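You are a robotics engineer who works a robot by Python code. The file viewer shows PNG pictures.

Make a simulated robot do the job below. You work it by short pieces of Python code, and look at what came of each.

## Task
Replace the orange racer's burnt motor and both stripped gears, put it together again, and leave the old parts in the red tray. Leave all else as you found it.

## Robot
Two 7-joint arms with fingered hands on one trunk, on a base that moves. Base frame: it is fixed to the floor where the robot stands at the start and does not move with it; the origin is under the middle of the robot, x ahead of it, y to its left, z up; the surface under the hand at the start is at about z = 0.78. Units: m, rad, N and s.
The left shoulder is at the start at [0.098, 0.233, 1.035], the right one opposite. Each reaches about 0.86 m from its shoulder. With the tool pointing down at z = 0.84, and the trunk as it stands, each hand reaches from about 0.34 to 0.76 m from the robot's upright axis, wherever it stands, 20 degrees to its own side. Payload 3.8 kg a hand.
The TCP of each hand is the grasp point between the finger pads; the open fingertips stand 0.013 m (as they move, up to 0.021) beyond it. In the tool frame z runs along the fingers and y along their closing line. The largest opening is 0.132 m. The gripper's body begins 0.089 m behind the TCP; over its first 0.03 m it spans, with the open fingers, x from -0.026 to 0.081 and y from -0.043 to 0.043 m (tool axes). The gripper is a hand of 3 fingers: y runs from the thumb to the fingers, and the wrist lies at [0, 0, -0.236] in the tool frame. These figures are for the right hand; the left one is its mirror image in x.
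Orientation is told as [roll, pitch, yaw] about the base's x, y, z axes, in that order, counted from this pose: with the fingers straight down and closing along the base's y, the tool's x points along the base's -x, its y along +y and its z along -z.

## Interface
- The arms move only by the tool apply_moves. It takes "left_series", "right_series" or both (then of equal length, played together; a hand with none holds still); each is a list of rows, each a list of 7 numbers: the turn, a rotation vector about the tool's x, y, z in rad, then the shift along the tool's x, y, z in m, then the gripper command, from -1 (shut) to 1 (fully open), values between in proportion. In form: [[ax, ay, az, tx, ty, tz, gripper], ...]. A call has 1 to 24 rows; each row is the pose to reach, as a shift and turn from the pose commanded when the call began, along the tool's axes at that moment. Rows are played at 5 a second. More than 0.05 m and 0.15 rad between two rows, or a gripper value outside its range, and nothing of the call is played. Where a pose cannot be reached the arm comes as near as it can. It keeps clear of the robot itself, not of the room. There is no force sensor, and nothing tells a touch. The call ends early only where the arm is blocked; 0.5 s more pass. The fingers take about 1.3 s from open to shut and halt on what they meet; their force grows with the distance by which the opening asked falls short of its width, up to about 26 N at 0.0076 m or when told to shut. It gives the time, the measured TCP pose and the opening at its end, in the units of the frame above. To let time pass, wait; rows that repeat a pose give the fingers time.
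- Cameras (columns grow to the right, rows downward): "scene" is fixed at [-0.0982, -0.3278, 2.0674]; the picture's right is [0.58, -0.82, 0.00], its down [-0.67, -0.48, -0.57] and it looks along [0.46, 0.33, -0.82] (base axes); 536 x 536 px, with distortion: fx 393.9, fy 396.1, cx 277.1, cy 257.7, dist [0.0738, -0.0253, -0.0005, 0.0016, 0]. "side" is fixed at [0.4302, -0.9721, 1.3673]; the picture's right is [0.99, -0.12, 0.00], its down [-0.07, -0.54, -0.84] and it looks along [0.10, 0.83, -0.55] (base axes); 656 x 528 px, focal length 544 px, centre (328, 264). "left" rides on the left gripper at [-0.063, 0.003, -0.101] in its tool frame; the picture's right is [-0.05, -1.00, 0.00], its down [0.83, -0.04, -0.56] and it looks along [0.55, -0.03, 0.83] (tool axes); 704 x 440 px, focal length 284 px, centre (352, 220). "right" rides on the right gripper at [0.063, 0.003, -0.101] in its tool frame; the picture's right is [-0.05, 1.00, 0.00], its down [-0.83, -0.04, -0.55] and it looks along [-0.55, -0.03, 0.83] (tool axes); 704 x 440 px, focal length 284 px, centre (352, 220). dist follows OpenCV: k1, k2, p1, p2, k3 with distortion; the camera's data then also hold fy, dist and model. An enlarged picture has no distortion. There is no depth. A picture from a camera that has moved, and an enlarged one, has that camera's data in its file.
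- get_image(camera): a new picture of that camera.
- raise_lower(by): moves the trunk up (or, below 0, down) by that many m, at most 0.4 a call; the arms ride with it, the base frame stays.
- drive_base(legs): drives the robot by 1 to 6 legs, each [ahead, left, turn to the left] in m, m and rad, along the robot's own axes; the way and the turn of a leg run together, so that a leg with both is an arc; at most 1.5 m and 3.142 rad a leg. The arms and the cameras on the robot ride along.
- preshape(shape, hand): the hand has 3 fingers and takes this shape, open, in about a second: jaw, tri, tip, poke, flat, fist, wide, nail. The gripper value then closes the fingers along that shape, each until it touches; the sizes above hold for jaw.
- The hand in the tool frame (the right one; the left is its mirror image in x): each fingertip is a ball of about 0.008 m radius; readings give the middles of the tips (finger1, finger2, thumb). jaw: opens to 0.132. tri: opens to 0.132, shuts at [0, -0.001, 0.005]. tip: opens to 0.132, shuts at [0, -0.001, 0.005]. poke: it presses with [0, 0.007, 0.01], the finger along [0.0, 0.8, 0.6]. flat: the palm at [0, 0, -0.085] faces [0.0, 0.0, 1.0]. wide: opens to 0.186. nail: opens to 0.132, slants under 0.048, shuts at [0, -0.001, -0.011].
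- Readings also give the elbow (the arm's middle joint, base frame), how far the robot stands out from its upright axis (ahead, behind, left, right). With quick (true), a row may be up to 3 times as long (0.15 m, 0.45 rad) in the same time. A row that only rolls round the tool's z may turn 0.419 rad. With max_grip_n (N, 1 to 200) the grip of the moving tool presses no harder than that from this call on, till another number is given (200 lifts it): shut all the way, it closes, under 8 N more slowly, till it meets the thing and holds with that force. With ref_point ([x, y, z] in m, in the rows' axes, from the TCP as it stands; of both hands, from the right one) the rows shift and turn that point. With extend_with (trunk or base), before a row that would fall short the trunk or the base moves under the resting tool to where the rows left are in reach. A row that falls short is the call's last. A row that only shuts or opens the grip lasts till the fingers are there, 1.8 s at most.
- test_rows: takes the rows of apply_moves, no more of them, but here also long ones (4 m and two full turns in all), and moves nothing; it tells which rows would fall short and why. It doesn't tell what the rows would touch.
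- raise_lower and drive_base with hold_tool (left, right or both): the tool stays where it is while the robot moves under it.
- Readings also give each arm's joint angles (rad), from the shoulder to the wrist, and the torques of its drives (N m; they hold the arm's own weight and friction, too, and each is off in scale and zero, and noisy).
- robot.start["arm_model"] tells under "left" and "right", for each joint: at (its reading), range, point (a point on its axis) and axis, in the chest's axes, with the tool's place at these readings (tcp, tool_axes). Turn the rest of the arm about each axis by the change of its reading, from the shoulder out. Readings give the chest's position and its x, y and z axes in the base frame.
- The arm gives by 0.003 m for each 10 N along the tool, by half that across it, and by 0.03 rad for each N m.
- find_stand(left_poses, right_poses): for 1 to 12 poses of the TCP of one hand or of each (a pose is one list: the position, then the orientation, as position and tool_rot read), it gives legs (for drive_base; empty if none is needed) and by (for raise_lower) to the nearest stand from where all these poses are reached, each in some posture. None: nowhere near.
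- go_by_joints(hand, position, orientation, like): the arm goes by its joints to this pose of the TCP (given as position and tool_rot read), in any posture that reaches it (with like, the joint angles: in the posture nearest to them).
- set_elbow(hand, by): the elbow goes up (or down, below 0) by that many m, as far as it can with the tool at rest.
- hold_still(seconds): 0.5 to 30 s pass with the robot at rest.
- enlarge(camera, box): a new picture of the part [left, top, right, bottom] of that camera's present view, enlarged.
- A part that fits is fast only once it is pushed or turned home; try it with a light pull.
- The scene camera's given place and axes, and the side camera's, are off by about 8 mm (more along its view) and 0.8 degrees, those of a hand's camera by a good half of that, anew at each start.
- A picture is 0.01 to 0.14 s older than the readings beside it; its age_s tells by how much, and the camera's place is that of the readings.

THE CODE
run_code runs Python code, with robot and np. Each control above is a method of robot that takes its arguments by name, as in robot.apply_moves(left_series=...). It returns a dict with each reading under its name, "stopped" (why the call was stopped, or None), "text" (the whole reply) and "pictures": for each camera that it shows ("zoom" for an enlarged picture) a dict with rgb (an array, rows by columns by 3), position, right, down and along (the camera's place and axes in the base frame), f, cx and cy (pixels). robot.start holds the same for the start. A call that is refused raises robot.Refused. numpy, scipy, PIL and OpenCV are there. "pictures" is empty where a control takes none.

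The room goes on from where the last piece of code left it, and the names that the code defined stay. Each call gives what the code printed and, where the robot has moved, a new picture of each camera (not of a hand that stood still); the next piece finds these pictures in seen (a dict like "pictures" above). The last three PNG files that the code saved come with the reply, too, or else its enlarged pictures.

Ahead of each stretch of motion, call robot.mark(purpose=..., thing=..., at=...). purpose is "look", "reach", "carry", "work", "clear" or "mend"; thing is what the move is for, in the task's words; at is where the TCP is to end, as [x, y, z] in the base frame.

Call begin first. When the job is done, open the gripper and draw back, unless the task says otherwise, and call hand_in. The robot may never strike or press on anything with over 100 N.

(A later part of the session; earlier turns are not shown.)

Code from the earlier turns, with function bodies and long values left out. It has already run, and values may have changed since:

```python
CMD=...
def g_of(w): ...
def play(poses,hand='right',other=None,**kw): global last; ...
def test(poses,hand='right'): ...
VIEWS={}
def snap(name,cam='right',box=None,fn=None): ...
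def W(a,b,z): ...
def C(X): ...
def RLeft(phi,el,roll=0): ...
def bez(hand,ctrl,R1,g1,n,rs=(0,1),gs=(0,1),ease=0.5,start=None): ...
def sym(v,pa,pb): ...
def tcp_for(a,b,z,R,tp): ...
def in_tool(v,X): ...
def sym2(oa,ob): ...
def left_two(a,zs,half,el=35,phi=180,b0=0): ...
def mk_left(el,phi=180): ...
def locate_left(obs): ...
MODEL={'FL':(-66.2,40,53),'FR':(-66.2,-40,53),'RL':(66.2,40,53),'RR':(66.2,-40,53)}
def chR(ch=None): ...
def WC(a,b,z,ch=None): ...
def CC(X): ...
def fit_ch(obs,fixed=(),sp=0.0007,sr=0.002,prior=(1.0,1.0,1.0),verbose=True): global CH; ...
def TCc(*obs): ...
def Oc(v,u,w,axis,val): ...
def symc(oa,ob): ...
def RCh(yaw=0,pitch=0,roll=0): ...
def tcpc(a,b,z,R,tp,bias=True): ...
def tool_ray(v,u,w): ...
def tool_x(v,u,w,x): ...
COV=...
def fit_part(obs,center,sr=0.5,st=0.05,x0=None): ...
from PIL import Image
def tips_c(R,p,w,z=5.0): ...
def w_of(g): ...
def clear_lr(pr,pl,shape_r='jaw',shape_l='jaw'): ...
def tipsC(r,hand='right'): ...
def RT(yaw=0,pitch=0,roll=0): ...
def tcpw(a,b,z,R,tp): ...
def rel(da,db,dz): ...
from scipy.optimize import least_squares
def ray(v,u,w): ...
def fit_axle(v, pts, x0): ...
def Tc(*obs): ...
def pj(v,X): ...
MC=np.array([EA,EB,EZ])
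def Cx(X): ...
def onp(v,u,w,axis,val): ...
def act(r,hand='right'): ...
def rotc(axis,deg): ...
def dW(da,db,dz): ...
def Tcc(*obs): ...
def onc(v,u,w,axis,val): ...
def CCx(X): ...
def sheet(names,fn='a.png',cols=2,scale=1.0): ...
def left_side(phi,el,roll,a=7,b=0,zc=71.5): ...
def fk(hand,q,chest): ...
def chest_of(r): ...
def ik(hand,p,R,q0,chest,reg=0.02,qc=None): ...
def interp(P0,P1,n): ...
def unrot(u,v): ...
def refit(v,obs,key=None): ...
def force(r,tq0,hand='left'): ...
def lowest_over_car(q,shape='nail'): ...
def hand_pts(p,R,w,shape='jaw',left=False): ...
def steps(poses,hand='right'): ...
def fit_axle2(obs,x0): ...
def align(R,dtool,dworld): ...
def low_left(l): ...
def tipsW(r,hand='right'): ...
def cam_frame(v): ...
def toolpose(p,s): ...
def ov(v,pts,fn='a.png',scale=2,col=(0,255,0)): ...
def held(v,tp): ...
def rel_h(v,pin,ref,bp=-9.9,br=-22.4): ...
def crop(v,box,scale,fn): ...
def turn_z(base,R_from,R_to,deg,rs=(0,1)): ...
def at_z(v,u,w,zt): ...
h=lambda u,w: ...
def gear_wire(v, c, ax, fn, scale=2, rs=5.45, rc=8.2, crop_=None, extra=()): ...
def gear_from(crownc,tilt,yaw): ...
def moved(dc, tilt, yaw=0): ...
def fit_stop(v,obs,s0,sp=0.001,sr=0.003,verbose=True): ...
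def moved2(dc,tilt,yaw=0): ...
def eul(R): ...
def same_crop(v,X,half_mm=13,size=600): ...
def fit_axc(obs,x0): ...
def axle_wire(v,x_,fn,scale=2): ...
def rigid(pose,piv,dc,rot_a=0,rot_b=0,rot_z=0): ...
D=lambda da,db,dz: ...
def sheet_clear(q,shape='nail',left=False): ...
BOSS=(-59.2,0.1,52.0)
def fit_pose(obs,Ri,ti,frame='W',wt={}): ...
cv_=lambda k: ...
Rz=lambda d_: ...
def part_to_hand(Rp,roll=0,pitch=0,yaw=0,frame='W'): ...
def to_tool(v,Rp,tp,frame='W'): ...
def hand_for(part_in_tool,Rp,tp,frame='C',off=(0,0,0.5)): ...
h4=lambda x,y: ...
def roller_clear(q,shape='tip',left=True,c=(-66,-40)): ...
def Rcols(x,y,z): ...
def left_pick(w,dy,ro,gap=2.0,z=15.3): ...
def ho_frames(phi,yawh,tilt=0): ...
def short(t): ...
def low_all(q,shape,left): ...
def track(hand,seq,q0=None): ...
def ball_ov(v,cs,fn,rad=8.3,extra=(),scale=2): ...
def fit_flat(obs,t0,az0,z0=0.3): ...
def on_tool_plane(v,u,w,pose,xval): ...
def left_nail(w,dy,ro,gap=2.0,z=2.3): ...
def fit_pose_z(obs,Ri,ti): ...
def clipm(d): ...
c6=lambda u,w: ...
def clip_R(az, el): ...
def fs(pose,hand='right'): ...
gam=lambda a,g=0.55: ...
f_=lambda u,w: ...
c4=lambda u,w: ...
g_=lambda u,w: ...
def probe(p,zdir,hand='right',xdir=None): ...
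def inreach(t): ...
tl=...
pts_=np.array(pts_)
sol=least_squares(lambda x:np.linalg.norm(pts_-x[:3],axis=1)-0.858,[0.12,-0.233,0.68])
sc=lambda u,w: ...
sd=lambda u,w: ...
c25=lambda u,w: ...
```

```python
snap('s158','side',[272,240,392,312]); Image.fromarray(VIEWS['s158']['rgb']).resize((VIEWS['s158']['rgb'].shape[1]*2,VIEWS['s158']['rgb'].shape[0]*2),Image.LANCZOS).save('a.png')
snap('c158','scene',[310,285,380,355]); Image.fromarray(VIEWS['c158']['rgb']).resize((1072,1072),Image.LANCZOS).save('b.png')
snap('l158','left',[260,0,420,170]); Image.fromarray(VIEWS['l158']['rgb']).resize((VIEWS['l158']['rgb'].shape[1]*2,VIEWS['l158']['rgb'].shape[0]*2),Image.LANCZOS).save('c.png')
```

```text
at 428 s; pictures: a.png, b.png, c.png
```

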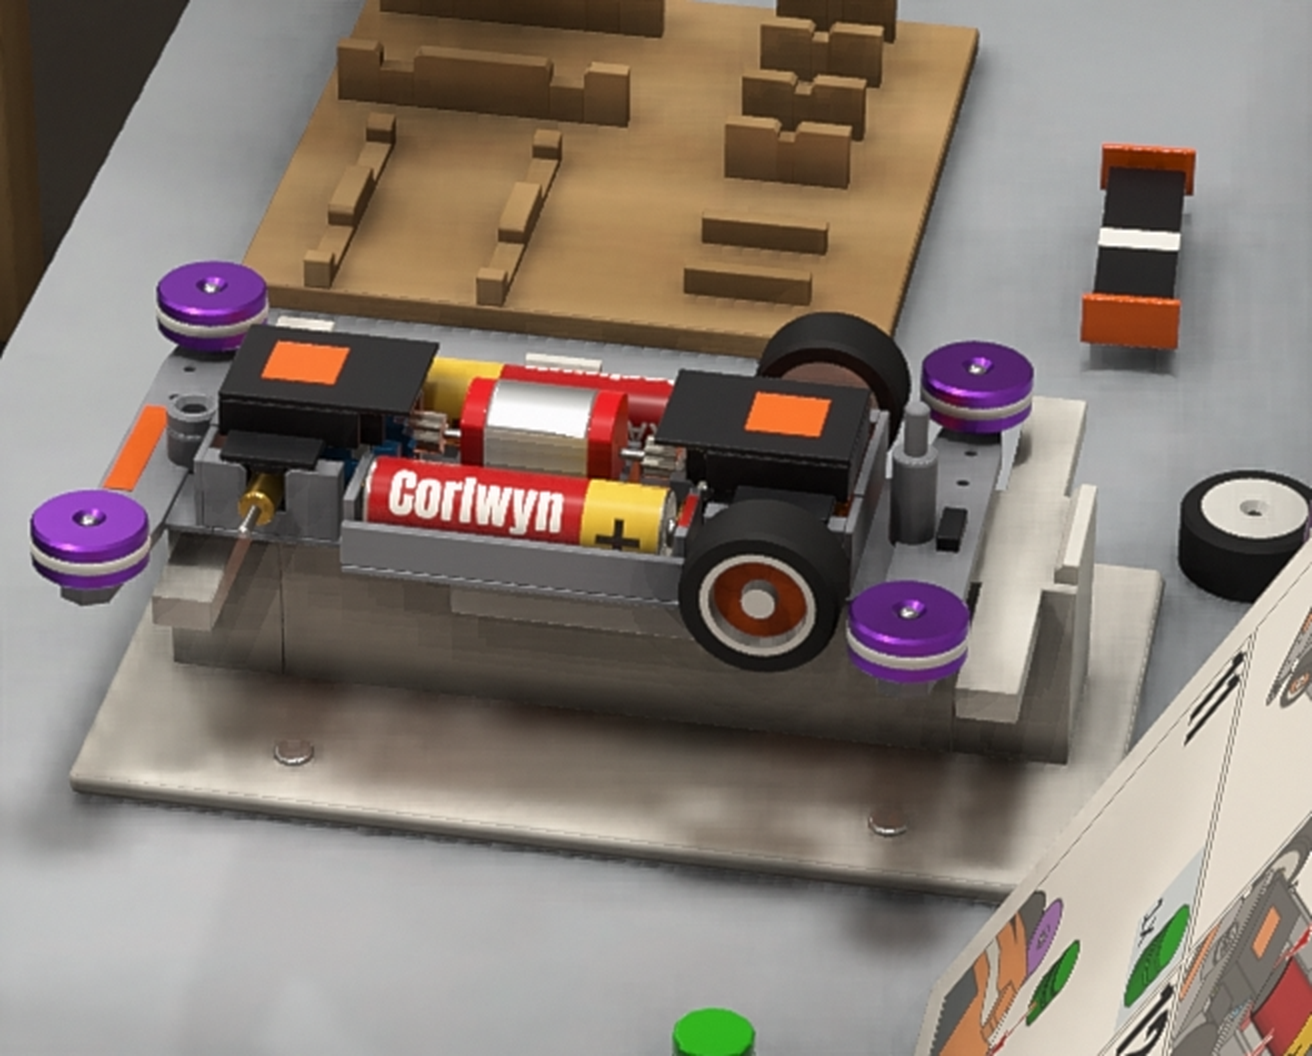

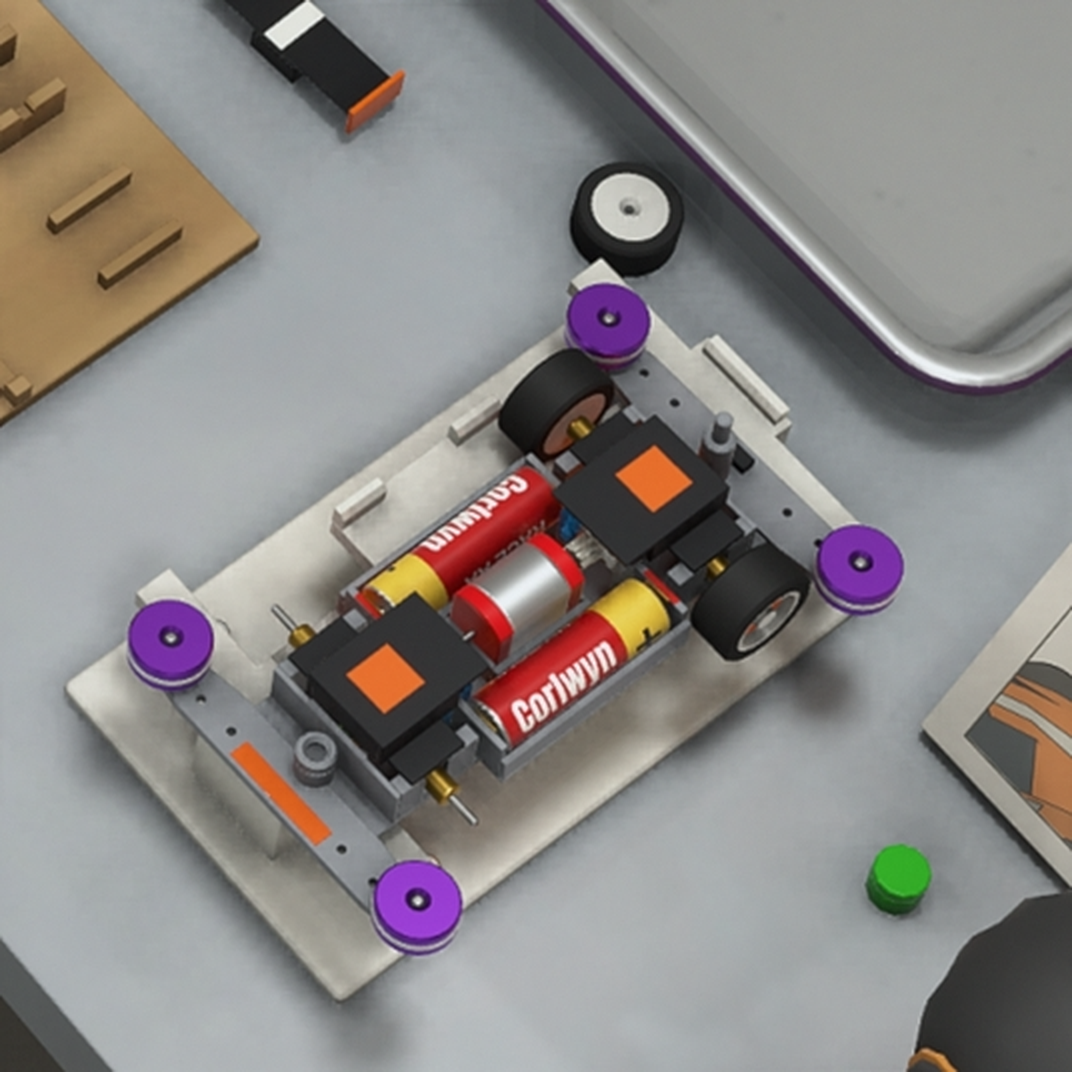

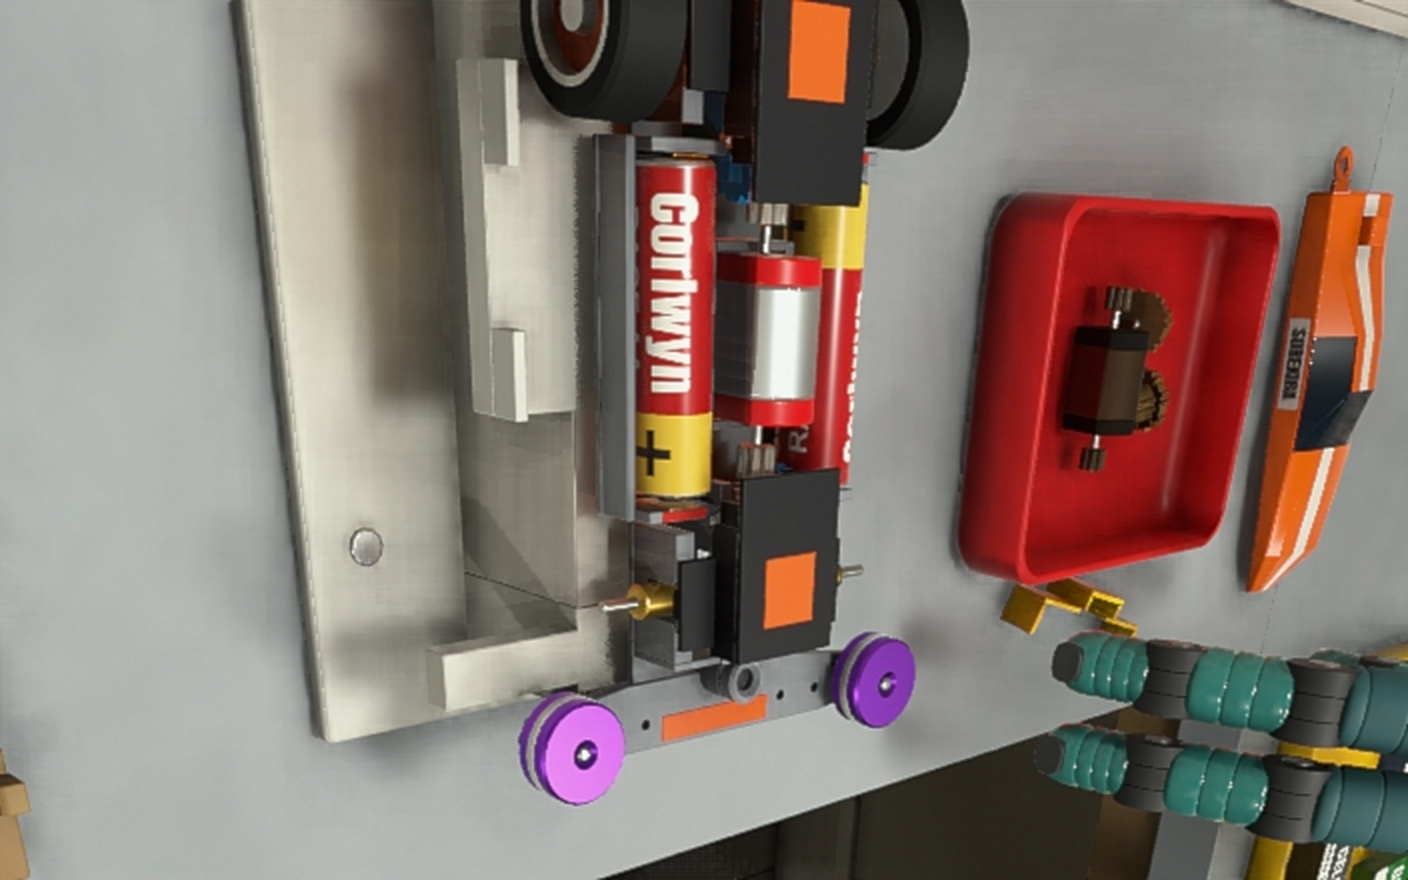

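```python
fr=lambda k:np.array([-COV[k][0],-COV[k][1],COV[k][2]])
ob=[('s158',MODEL['FR'],*h(89,519)),('s158',MODEL['FL'],*h(212,286)),('s158',MODEL['RR'],*h(909,611)),('s158',MODEL['RL'],*h(978,366)),('s158',BOSS,*h(191,408)),('s158',(61,0,66.8),*h(917,408)),
 ('c158',MODEL['FR'],*h(417,900)),('c158',MODEL['FL'],*h(170,637)),('c158',MODEL['RR'],*h(860,562)),('c158',MODEL['RL'],*h(609,318)),('c158',BOSS,*h(315,750)),('c158',(61,0,66.8),*h(723,418))]
RCD,TCD=fit_pose(ob,np.eye(3),(-13,-10,4),'W')
print('motor top',np.round(TCD+RCD@np.array([0,0,62.5]),1),'walls',np.round(TCD+RCD@np.array([0,27.3,48]),1),np.round(TCD+RCD@np.array([0,-27.3,48]),1),'floor',np.round(TCD+RCD@np.array([0,27.3,40]),1),np.round(TCD+RCD@np.array([0,-27.3,40]),1))
print('+b lips',Tc(('s158',*h(278,323)),('c158',*h(337,516))),Tc(('s158',*h(333,328)),('c158',*h(384,486))),Tc(('s158',*h(527,360)),('c158',*h(452,431))),Tc(('s158',*h(601,366)),('c158',*h(499,402))))
print('wall top corners',Tc(('s158',*h(342,531)),('c158',*h(501,766))),'seated side view: wall',onp('s151z',*h(440,531),1,-27.3),onp('s151z',*h(440,596),1,-27.3),'lip',onp('s151z',*h(464,580),1,-30.3),onp('s151z',*h(582,591),1,-30.3),onp('s151z',*h(464,628),1,-30.3),onp('s151z',*h(781,614),1,-30.3),onp('s151z',*h(900,626),1,-30.3))
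for n,a_,b_ in (('axle tip R',(243,531),(476,822)),('bushing end R',(255,512),(447,793))):
    X_=Tc(('s158',*h(*a_)),('c158',*h(*b_))); print(n,X_,np.round(RCD.T@(X_[0]-TCD),1))
print('wheel on table',Tc(('s158',*h(1253,508)),('c158',*h(630,207))))
# control: same fit on the seated chassis with the side view only
print('wheel dia', onp('c158',*h(578,200),2,12.5),onp('c158',*h(683,212),2,12.5),onp('s158',*h(1180,515),2,12.5))
```

```text
t [-12.21 -16.77   5.73] zyx [ 0.1  0.2 -3.1] res [-0.  0. -1. -0.  0.  0. -0.  0.  1. -0. -0. -0. -0. -0.  0.  0. -0. -0.  0. -0.  0. -0.  0.  1.]
motor top [-12.  -13.4  68.1] walls [-12.1  13.1  52.2] [-12.  -41.4  55.1] floor [-12.1  12.7  44.2] [-12.  -41.9  47.2]
+b lips (array([-49.8,  11.6,  71.7]), [15.26, 15.26]) (array([-38.8,   9.3,  74.2]), [16.42, 16.42]) (array([-10.3,  15.8,  64.8]), [12.8, 12.8]) (array([ 2.5, 14.6, 65.9]), [12.76, 12.76])
wall top corners (array([-40. , -40.5,  54.7]), [0.11, 0.11]) seated side view: wall [-27.4 -27.3  50.1] [-27.6 -27.3  41.5] lip [-24.2 -30.3  46. ] [-11.1 -30.3  46.3] [-24.3 -30.3  39.7] [ 10.8 -30.3  46.1] [ 23.9 -30.3  46.3]
axle tip R (array([-54.5, -47.7,  57.7]), [0.05, 0.05]) [-42.6 -33.6  50.1]
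bushing end R (array([-54.5, -38.6,  55.6]), [0.34, 0.34]) [-42.5 -24.4  48.5]
wheel on table (array([99.8, 59. , 12.3]), [0.27, 0.27])
wheel dia [91.4 68.  12.5] [109.2  50.4  12.5] [87.3 53.7 12.5]
at 428 s; pictures: none, as the robot has not moved
```

```python
RCG=MC.T@RCD@MC@RT(0,0,0)
gc=TCD+RCD@np.array([0,0,51.0])
CHG=tcpw(*gc,RCG,(0,-0.5,4.6)); print(np.round(C(CHG),1),eul(RCG))
p0=CMD['right'][0]
seq=bez('right',[p0+dW(0,20,70),CHG+dW(0,-10,110),CHG+dW(0,0,50),CHG],RCG,g_of(0.064),17,rs=(0.1,0.75),gs=(0.1,0.8))
for q in seq:
    Pn,rn=hand_pts(q[0],q[1],w_of(q[2]),'tip')
    print(np.round(C(q[0]),1),round(w_of(q[2])),lowest_over_car(q,'tip'),clear_lr(q,CMD['left'],'tip','nail')[0],sheet_clear(q,'tip'))
print(steps(seq)); test(seq)
```

```text
[-12.  -13.3  60.7] [-0.   0.2 -3.1]
[-105.3 -204.7   72.8] 132 None 248.0 153.3
[-103.1 -198.2   83.1] 130 None 237.8 156.8
[ -99.2 -188.6   93.6] 125 None 225.2 159.2
[ -93.6 -176.3  103.5] 119 None 210.4 160.0
[ -86.7 -162.   112.5] 113 None 193.9 159.0
[ -78.8 -145.9  120.1] 107 None 176.4 156.4
[ -70.  -128.6  126.3] 102 None 158.5 152.6
[ -60.7 -110.4  130.7] 96 115.3 139.8 148.7
[-51.1 -91.8 133.1] 90 117.1 121.9 145.2
[-41.5 -73.3 132.9] 85 116.8 105.7 142.4
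[-32.3 -55.4 129.6] 79 113.4 92.4 137.1
[-24.1 -39.2 122.5] 73 106.3 82.8 126.1
[-17.8 -26.4 111.3] 67 95.0 71.6 115.1
[-14.  -18.4  97.2] 64 81.0 65.1 106.2
[-12.5 -14.7  83. ] 64 66.8 63.9 98.7
[-12.1 -13.5  70.6] 64 54.4 64.6 92.6
[-12.  -13.3  60.7] 64 44.5 63.6 87.9
(np.float64(0.021069230821078345), np.float64(0.011915147882619609))
every row is in reach
right fingertips at the last pose, as now bent (base frame): [[0.525, -0.086, 0.832], [0.548, -0.093, 0.832], [0.493, -0.231, 0.841]]
at 428 s; pictures: scene, side
```

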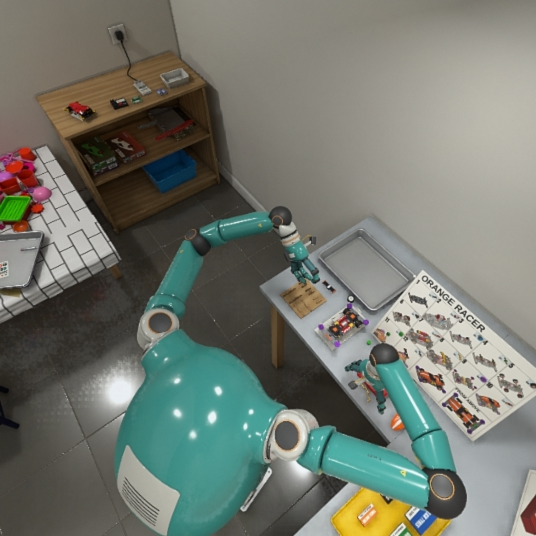

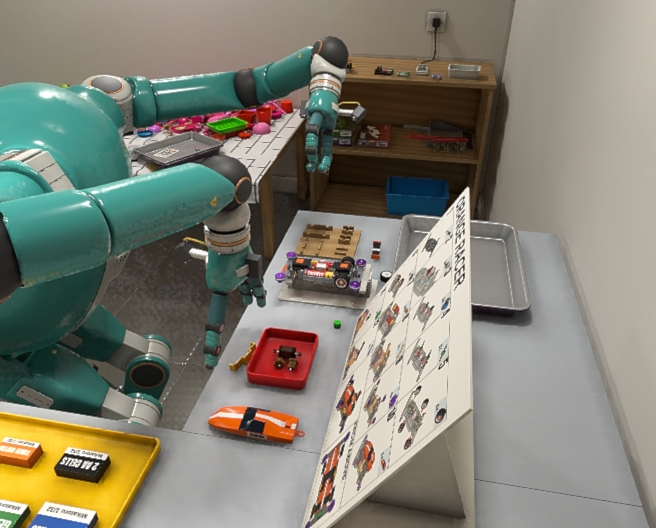

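```python
seq=bez('right',[p0+dW(0,20,55),CHG+dW(0,-10,75),CHG+dW(0,0,45),CHG],RCG,g_of(0.062),17,rs=(0.1,0.75),gs=(0.05,0.75))
print([lowest_over_car(q,'tip') for q in seq],[np.round(C(q[0])[1:]) for q in seq[-6:]])
robot.mark(purpose='mend',thing='racer chassis',at=[float(x) for x in CHG])
r=play(seq); tq0=np.array(r['right_joint torques']); print(tipsW(r))
snap('r159','right',[222,120,482,282],'a.png'); snap('s159','side',[272,240,392,312],'b.png'); snap('l159','left',[260,0,420,170],'c.png')
```

```text
[None, None, None, None, None, None, None, 107.8, 98.8, 99.0, 97.5, 93.9, 87.4, 77.3, 65.0, 53.7, 44.6] [array([-45., 110.]), array([-31., 104.]), array([-20.,  93.]), array([-15.,  81.]), array([-14.,  70.]), array([-13.,  61.])]
t 431.8 right pos [ 0.5155 -0.1588  0.8404] err mm [ 0.2  0.9 -0.3] rot err mrad [3. 1. 1.] w 0.0624 stopped None
[array([-24.4,  25.4,  53.5]), array([-0.6, 25.9, 53.3]), array([-12.3, -52.9,  58.6])]
at 432 s; pictures: scene, right, side, a.png, b.png, c.png
```

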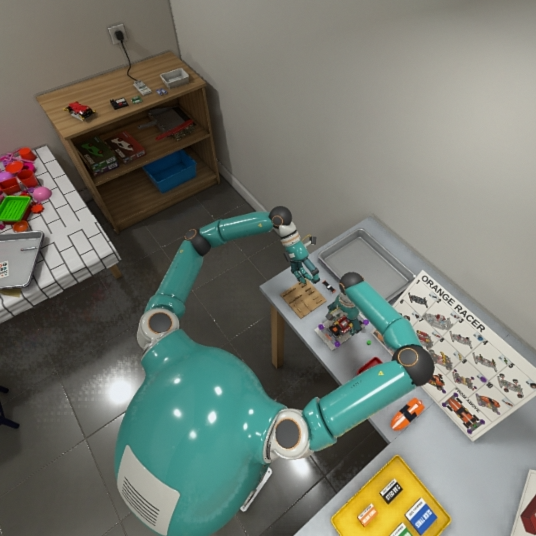

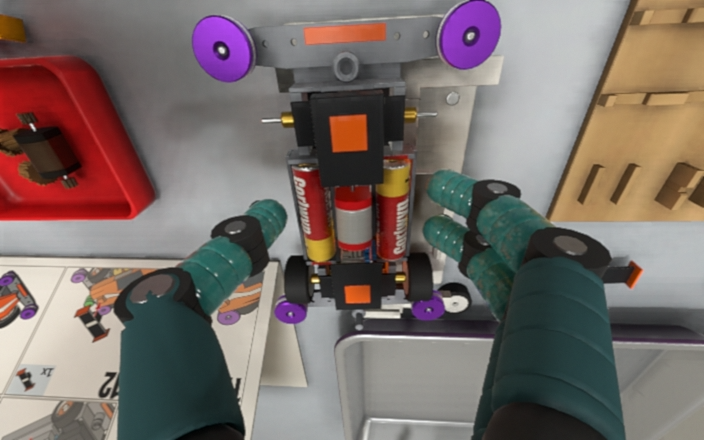

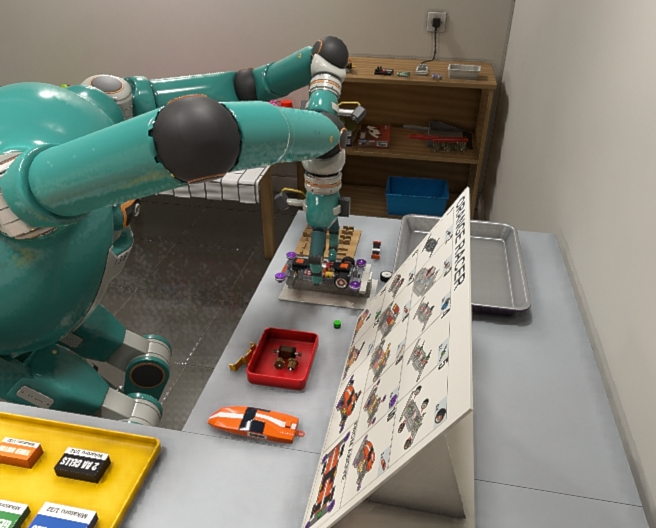

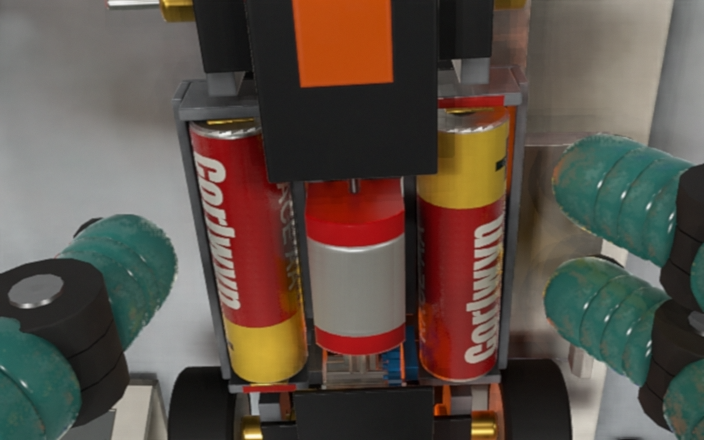

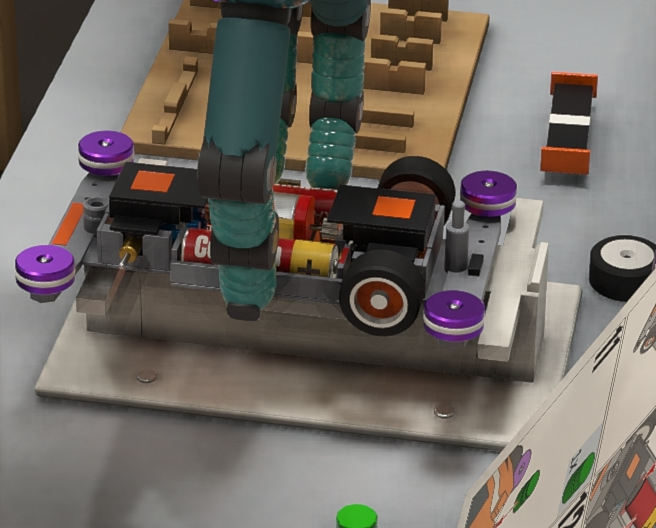

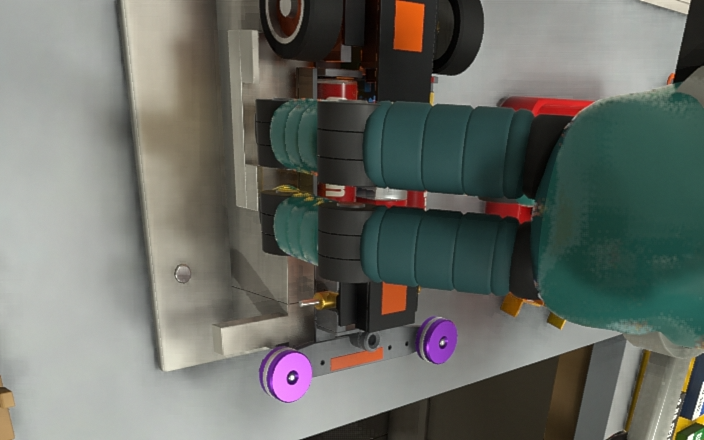

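```python
tg=rigid(CMD['right'],(-12,25,53.5),(0,-0.6,-0.2),rot_a=1.3)
seq=[(tg[0],tg[1],g_of(0.060)),(tg[0],tg[1],g_of(0.048))]
robot.mark(purpose='mend',thing='racer chassis',at=[float(x) for x in tg[0]])
r=play(seq,max_grip_n=12); print(tipsW(r))
snap('r160','right',[172,0,532,225],'a.png'); snap('s160','side',[272,240,392,312],'b.png')
```

```text
t 433.1 right pos [ 0.5148 -0.1604  0.8408] err mm [-0.3  0.1  1.1] rot err mrad [-3. -3.  3.] w 0.0493 stopped None
[array([-25. ,  18.1,  55.1]), array([-0.7, 19.4, 54.6]), array([-12.1, -46.8,  58.1])]
at 433 s; pictures: scene, right, side, a.png, b.png
```

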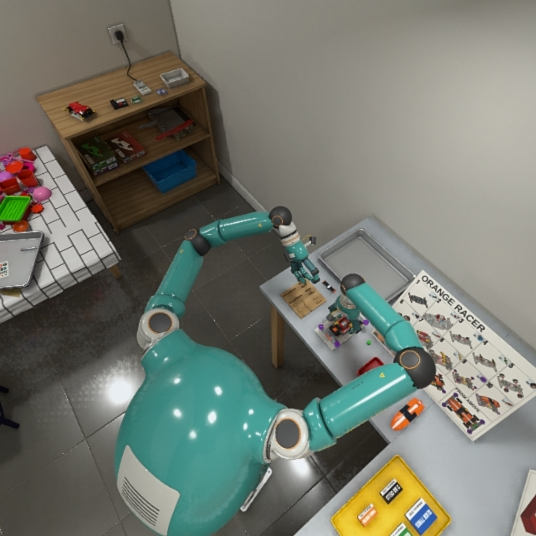

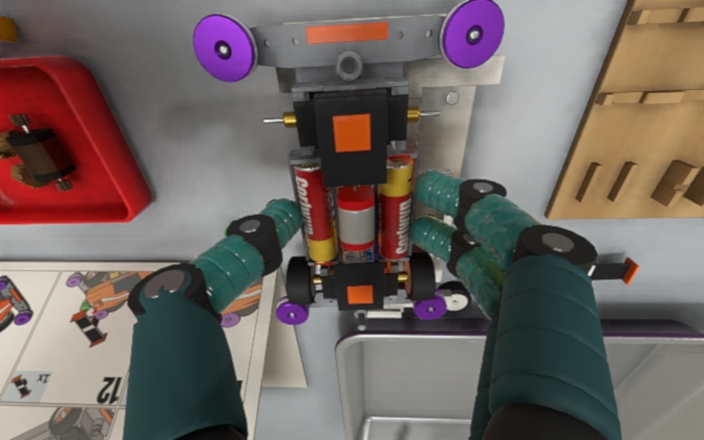

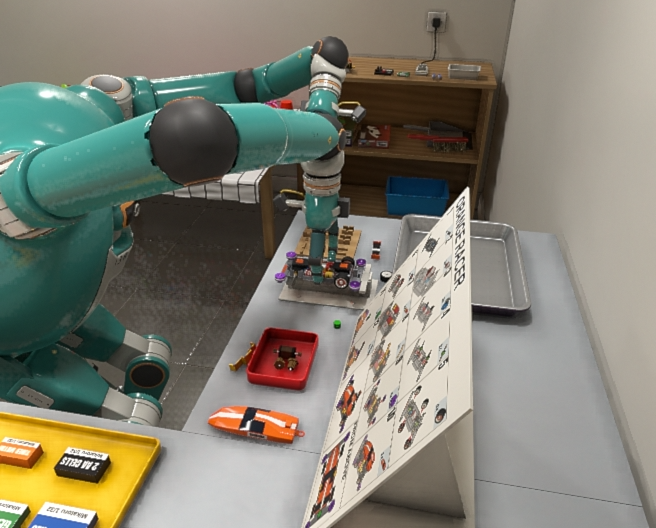

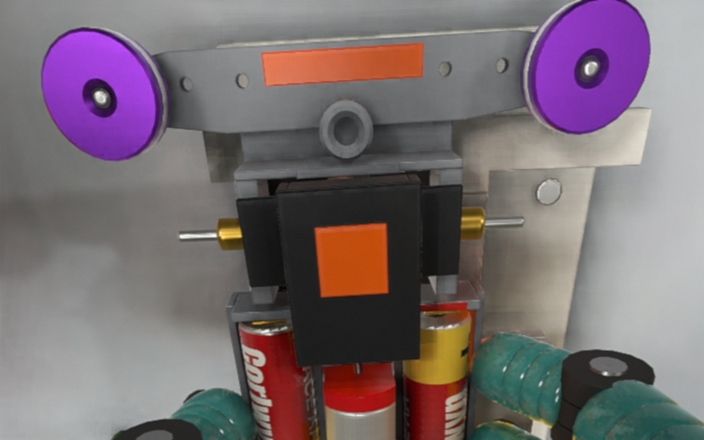

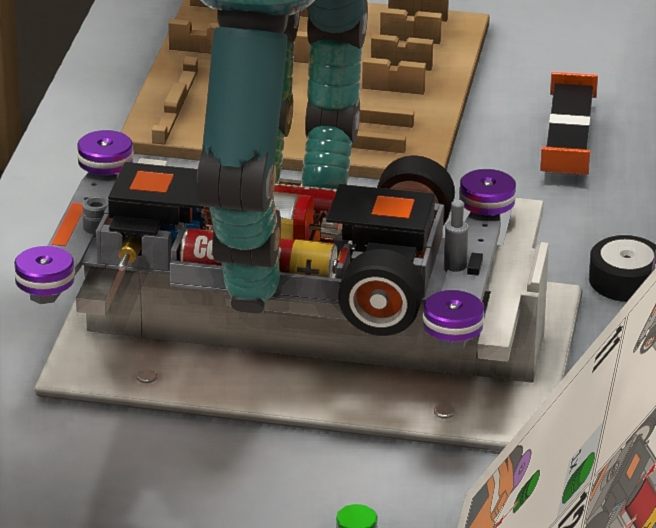

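```python
p0,Rk,g_=CMD['right']
seq=[(p0,Rk,g_of(0.056)),(p0+dW(-1,0,-1.6),Rk,g_of(0.056)),(p0+dW(-1.5,0,-3),Rk,g_of(0.056)),(p0+dW(-1.5,0,-3),Rk,g_of(0.047))]
robot.mark(purpose='mend',thing='racer chassis',at=[float(x) for x in seq[-1][0]])
r=play(seq,max_grip_n=12); print(tipsW(r))
snap('r161','right',[172,0,532,225],'a.png'); snap('s161','side',[272,240,392,312],'b.png')
```

```text
t 435.4 right pos [ 0.5133 -0.1599  0.836 ] err mm [-0.4  0.1 -0.7] rot err mrad [-3. -3.  3.] w 0.0497 stopped None
[array([-26.5,  18.1,  50.3]), array([-2.2, 19.4, 49.8]), array([-13.7, -46.7,  53.3])]
at 435 s; pictures: scene, right, side, a.png, b.png
```

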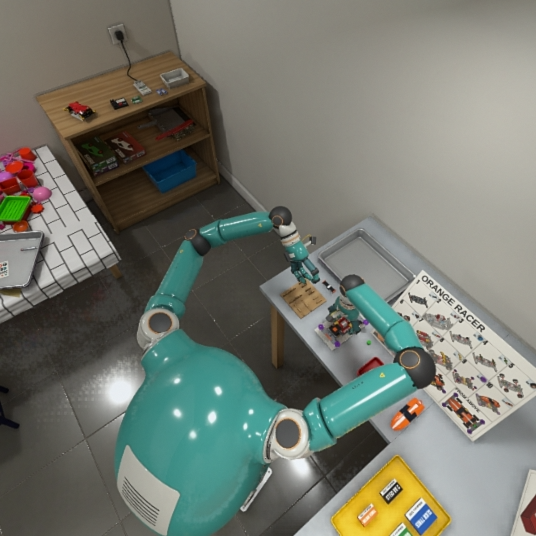

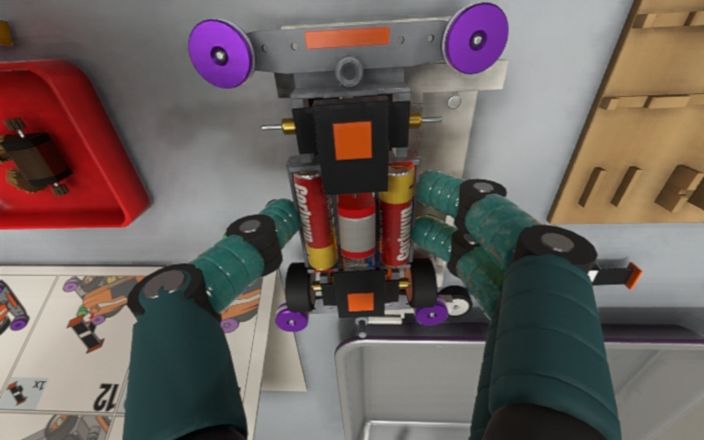

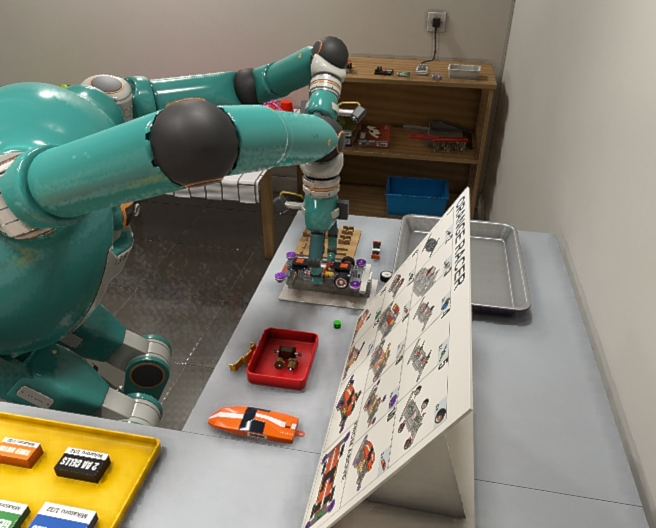

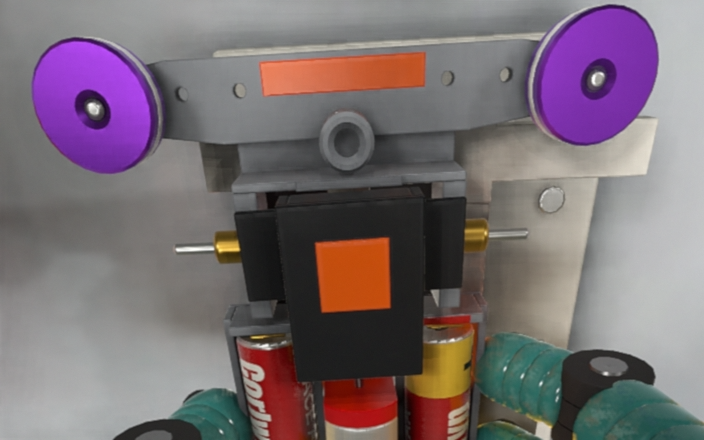

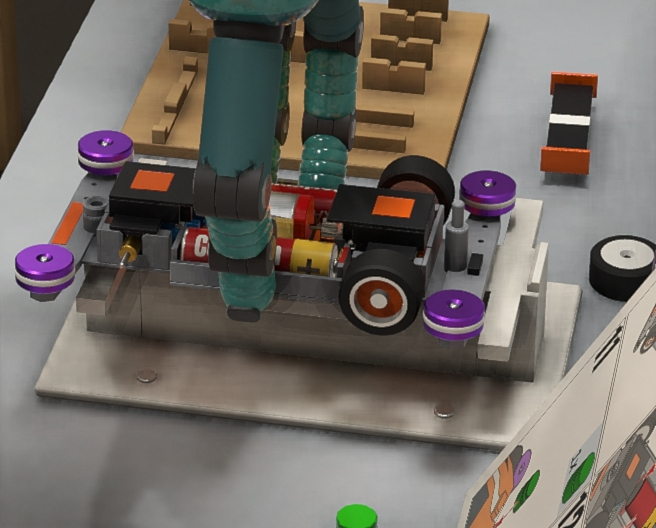

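```python
piv=TCD+RCD@np.array([0,0,48.0]); print(piv)
p0=CMD['right']
def ch_move(dest,roll,frac=1): return rigid(p0,tuple(CCx(W(*piv))),tuple((np.array(dest)-piv)),rot_a=(roll+3.1)*frac,rot_b=-0.2*frac)
seq=[ch_move(piv+[0,0,1.5],-3.1),ch_move(piv+[0.8,1,3.6],-2.5),ch_move(piv+[3.5,4.2,4.4],-1.5),ch_move(piv+[7,8.2,4.4],0),ch_move(piv+[10.2,12,4.2],1.3),ch_move([-0.2,0,57.3],2.0)]
robot.mark(purpose='mend',thing='racer chassis',at=[float(x) for x in seq[-1][0]])
r=play(seq); print(tipsW(r))
snap('r162','right',[172,0,532,225],'a.png'); snap('s162','side',[272,240,392,312]); Image.fromarray(VIEWS['s162']['rgb']).resize((1312,1056),Image.LANCZOS).save('b.png')
snap('c162','scene',[310,285,380,355]); Image.fromarray(VIEWS['c162']['rgb']).resize((1072,1072),Image.LANCZOS).save('c.png')
```

```text
[-12.0388 -14.1764  53.6609]
t 437.0 right pos [ 0.5288 -0.1496  0.8407] err mm [-0.3  0.6  0.4] rot err mrad [-3.  2.  3.] w 0.0497 stopped None
[array([-14.9,  33. ,  57.9]), array([ 9.4, 34.3, 57.4]), array([ -2. , -31.9,  55.1])]
at 437 s; pictures: scene, right, side, a.png, b.png, c.png
```

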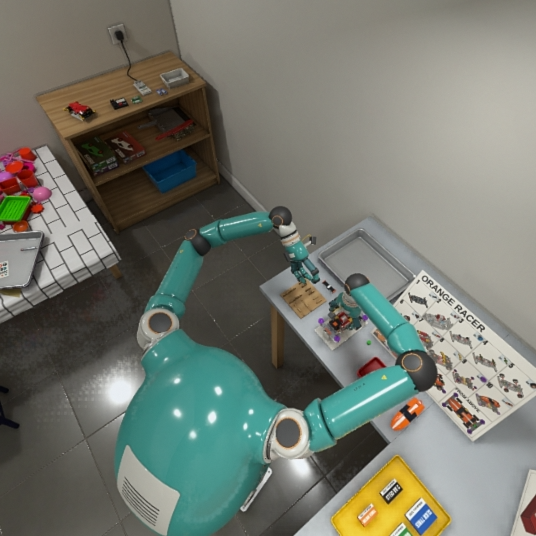

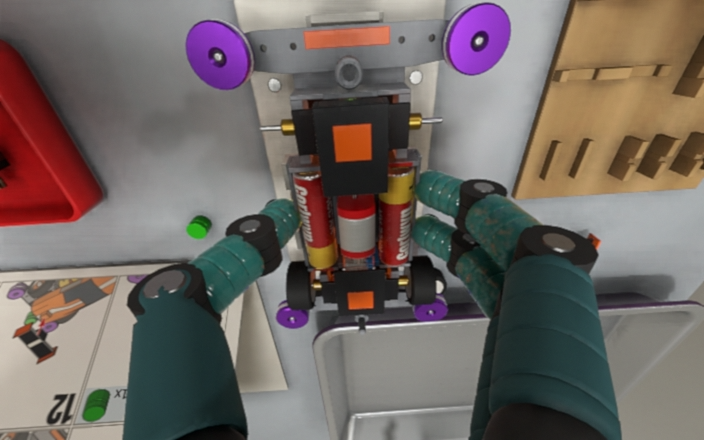

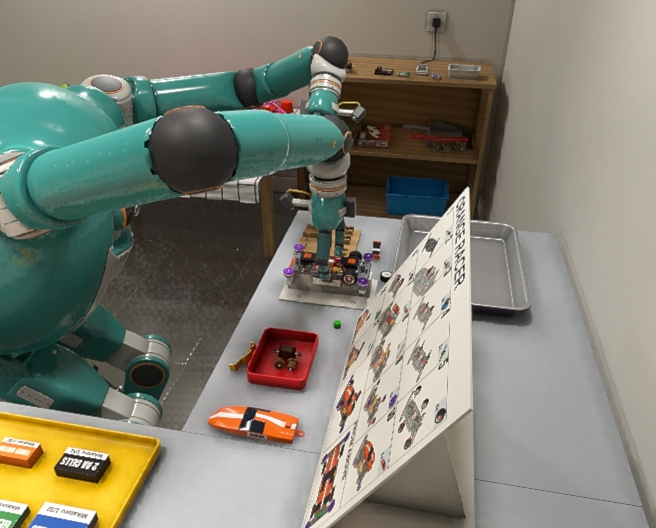

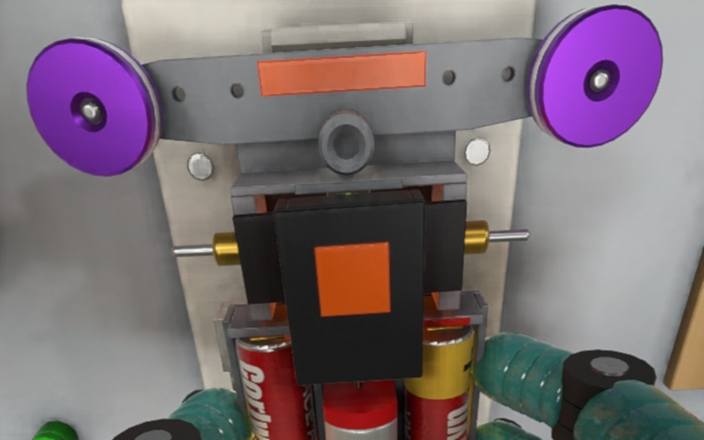

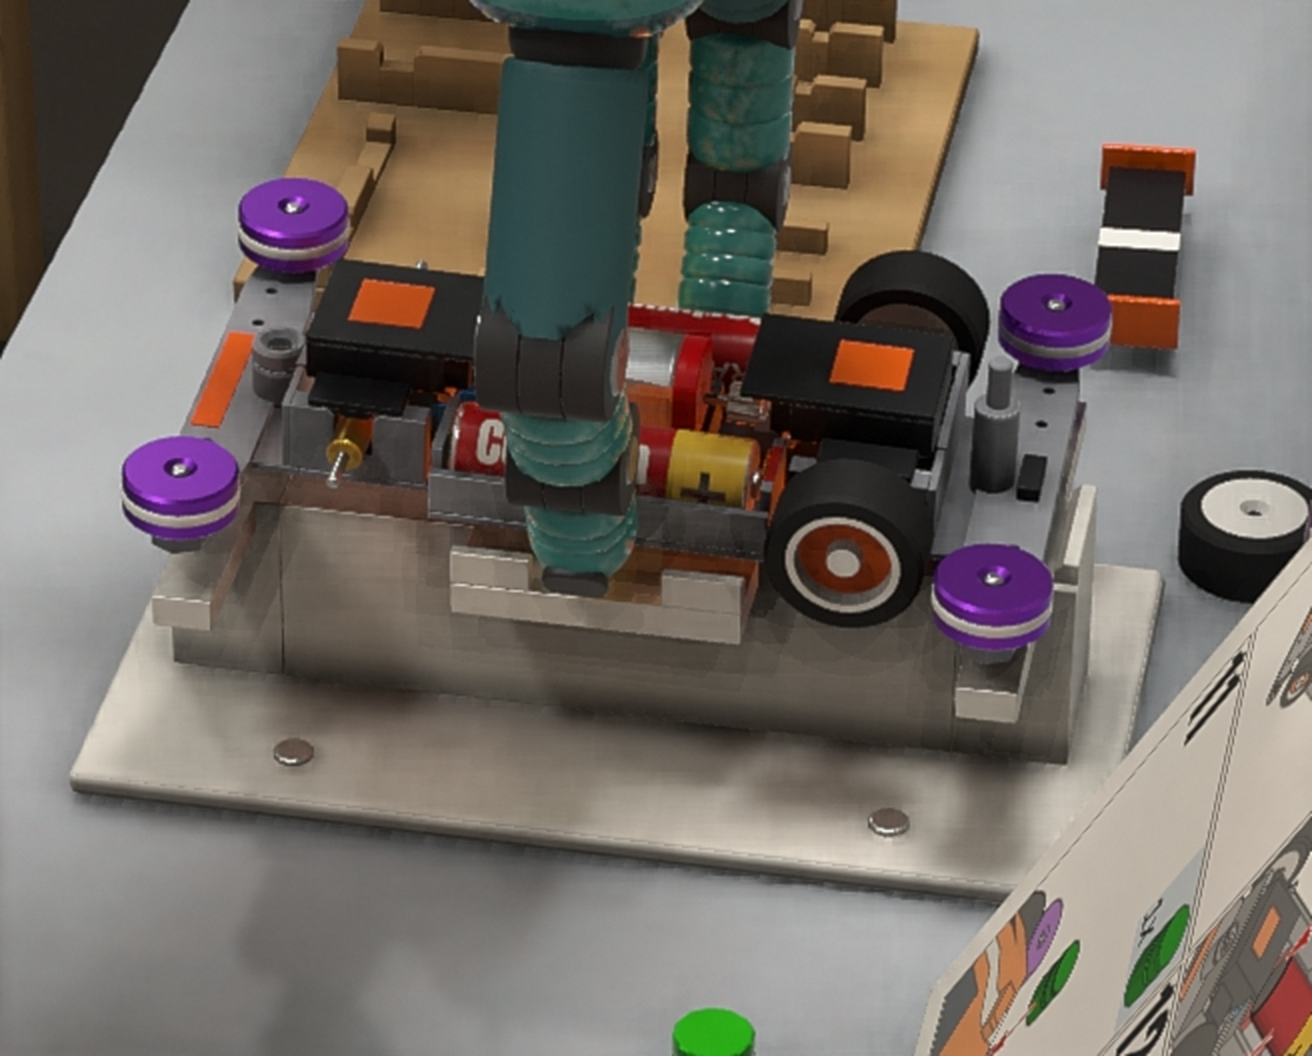

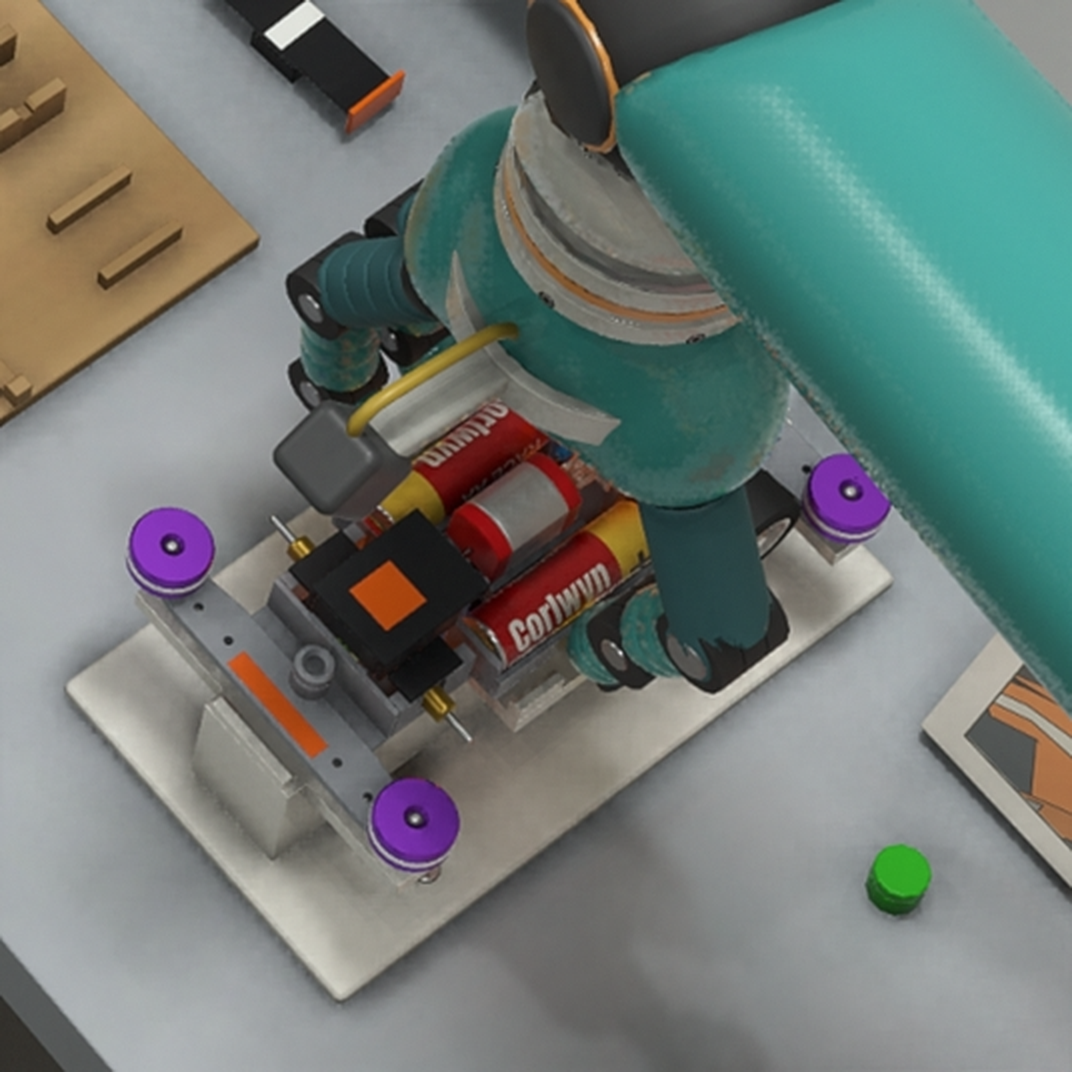

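```python
ob=[('s162',MODEL['FR'],*h(180,468)),('s162',MODEL['FL'],*h(293,207)),('s162',MODEL['RR'],*h(993,578)),('s162',MODEL['RL'],*h(1056,303)),('s162',BOSS,*h(278,343)),('s162',(61,0,66.8),*h(1001,366)),
 ('c162',MODEL['FR'],*h(415,818)),('c162',MODEL['FL'],*h(171,545)),('c162',MODEL['RR'],*h(849,491)),('c162',BOSS,*h(313,663))]
R_,T_=fit_pose(ob,np.eye(3),(0,0,9),'W'); print(T_+R_@np.array([0,0,48]), T_+R_@np.array([0,-26.3,40]),T_+R_@np.array([70,0,40]),T_+R_@np.array([-70,0,40]))
for n,a_,b_ in (('axle tip R',(333,482),(470,740)),('axle tip L',(423,265),(273,518))):
    X_=Tc(('s162',*h(*a_)),('c162',*h(*b_))); print(n,X_,np.round(R_.T@(X_[0]-T_),1))
print([k for k in VIEWS if VIEWS[k]['cam']=='scene'])
```

```text
t [-2.6   1.96  9.15] zyx [0.4 2.1 1.8] res [-0.  0. -0. -0.  0.  0.  0.  1.  0.  0. -0. -1. -1. -1.  0.  0. -0.  0.  0.  0.]
[-0.877   0.4822 57.0928] [ -1.0329 -25.5581  48.2855] [68.7892  1.1573 46.5973] [-71.1185   0.3004  51.6062]
axle tip R (array([-43.1, -33. ,  59. ]), [0.04, 0.04]) [-42.5 -33.2  49.4]
axle tip L (array([-42.7,  33. ,  60.8]), [0.01, 0.01]) [-41.7  32.8  49.2]
['scene0', 'c2a', 'c2b', 'c2map', 'c5a', 'c6a', 'c7', 'c22', 'c23', 'c32', 'c43', 'c43z', 'c54', 'c72c', 'c80', 'c84', 'c90', 'c110', 'c110z', 'c122', 'c122b', 'c122c', 'c125f', 'c150', 'c156', 'c156a', 'c156f', 'c157a', 'c158', 'c162']
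at 437 s; pictures: none, as the robot has not moved
```

```python
p0=CMD['right']
seq=[rigid(p0,(-0.9,0.5,57),(0.6*f,-0.5*f,dz),rot_a=0.7*f,rot_b=-1.6*f,rot_z=-0.3*f) for f,dz in ((0.7,-0.8),(1,-2.4),(1,-4.2),(1,-5.6),(1,-6.3))]
robot.mark(purpose='mend',thing='racer chassis',at=[float(x) for x in seq[-1][0]])
r=play(seq); print(tipsW(r),force(r,tq0,'right'))
snap('s163','side',[272,240,392,312]); Image.fromarray(VIEWS['s163']['rgb']).resize((1312,1056),Image.LANCZOS).save('b.png')
snap('c163','scene',[310,285,380,355]); Image.fromarray(VIEWS['c163']['rgb']).resize((1072,1072),Image.LANCZOS).save('c.png')
```

```text
t 438.3 right pos [ 0.5297 -0.1513  0.8361] err mm [ 0.3 -0.4  2.1] rot err mrad [ 3. -6.  2.] w 0.0497 stopped None
[array([-13.2,  31.8,  53.5]), array([11.1, 33. , 53.9]), array([ -0.6, -33.1,  49.9])] [-0.8 -0.5  0.3]
at 438 s; pictures: scene, right, side, b.png, c.png
```

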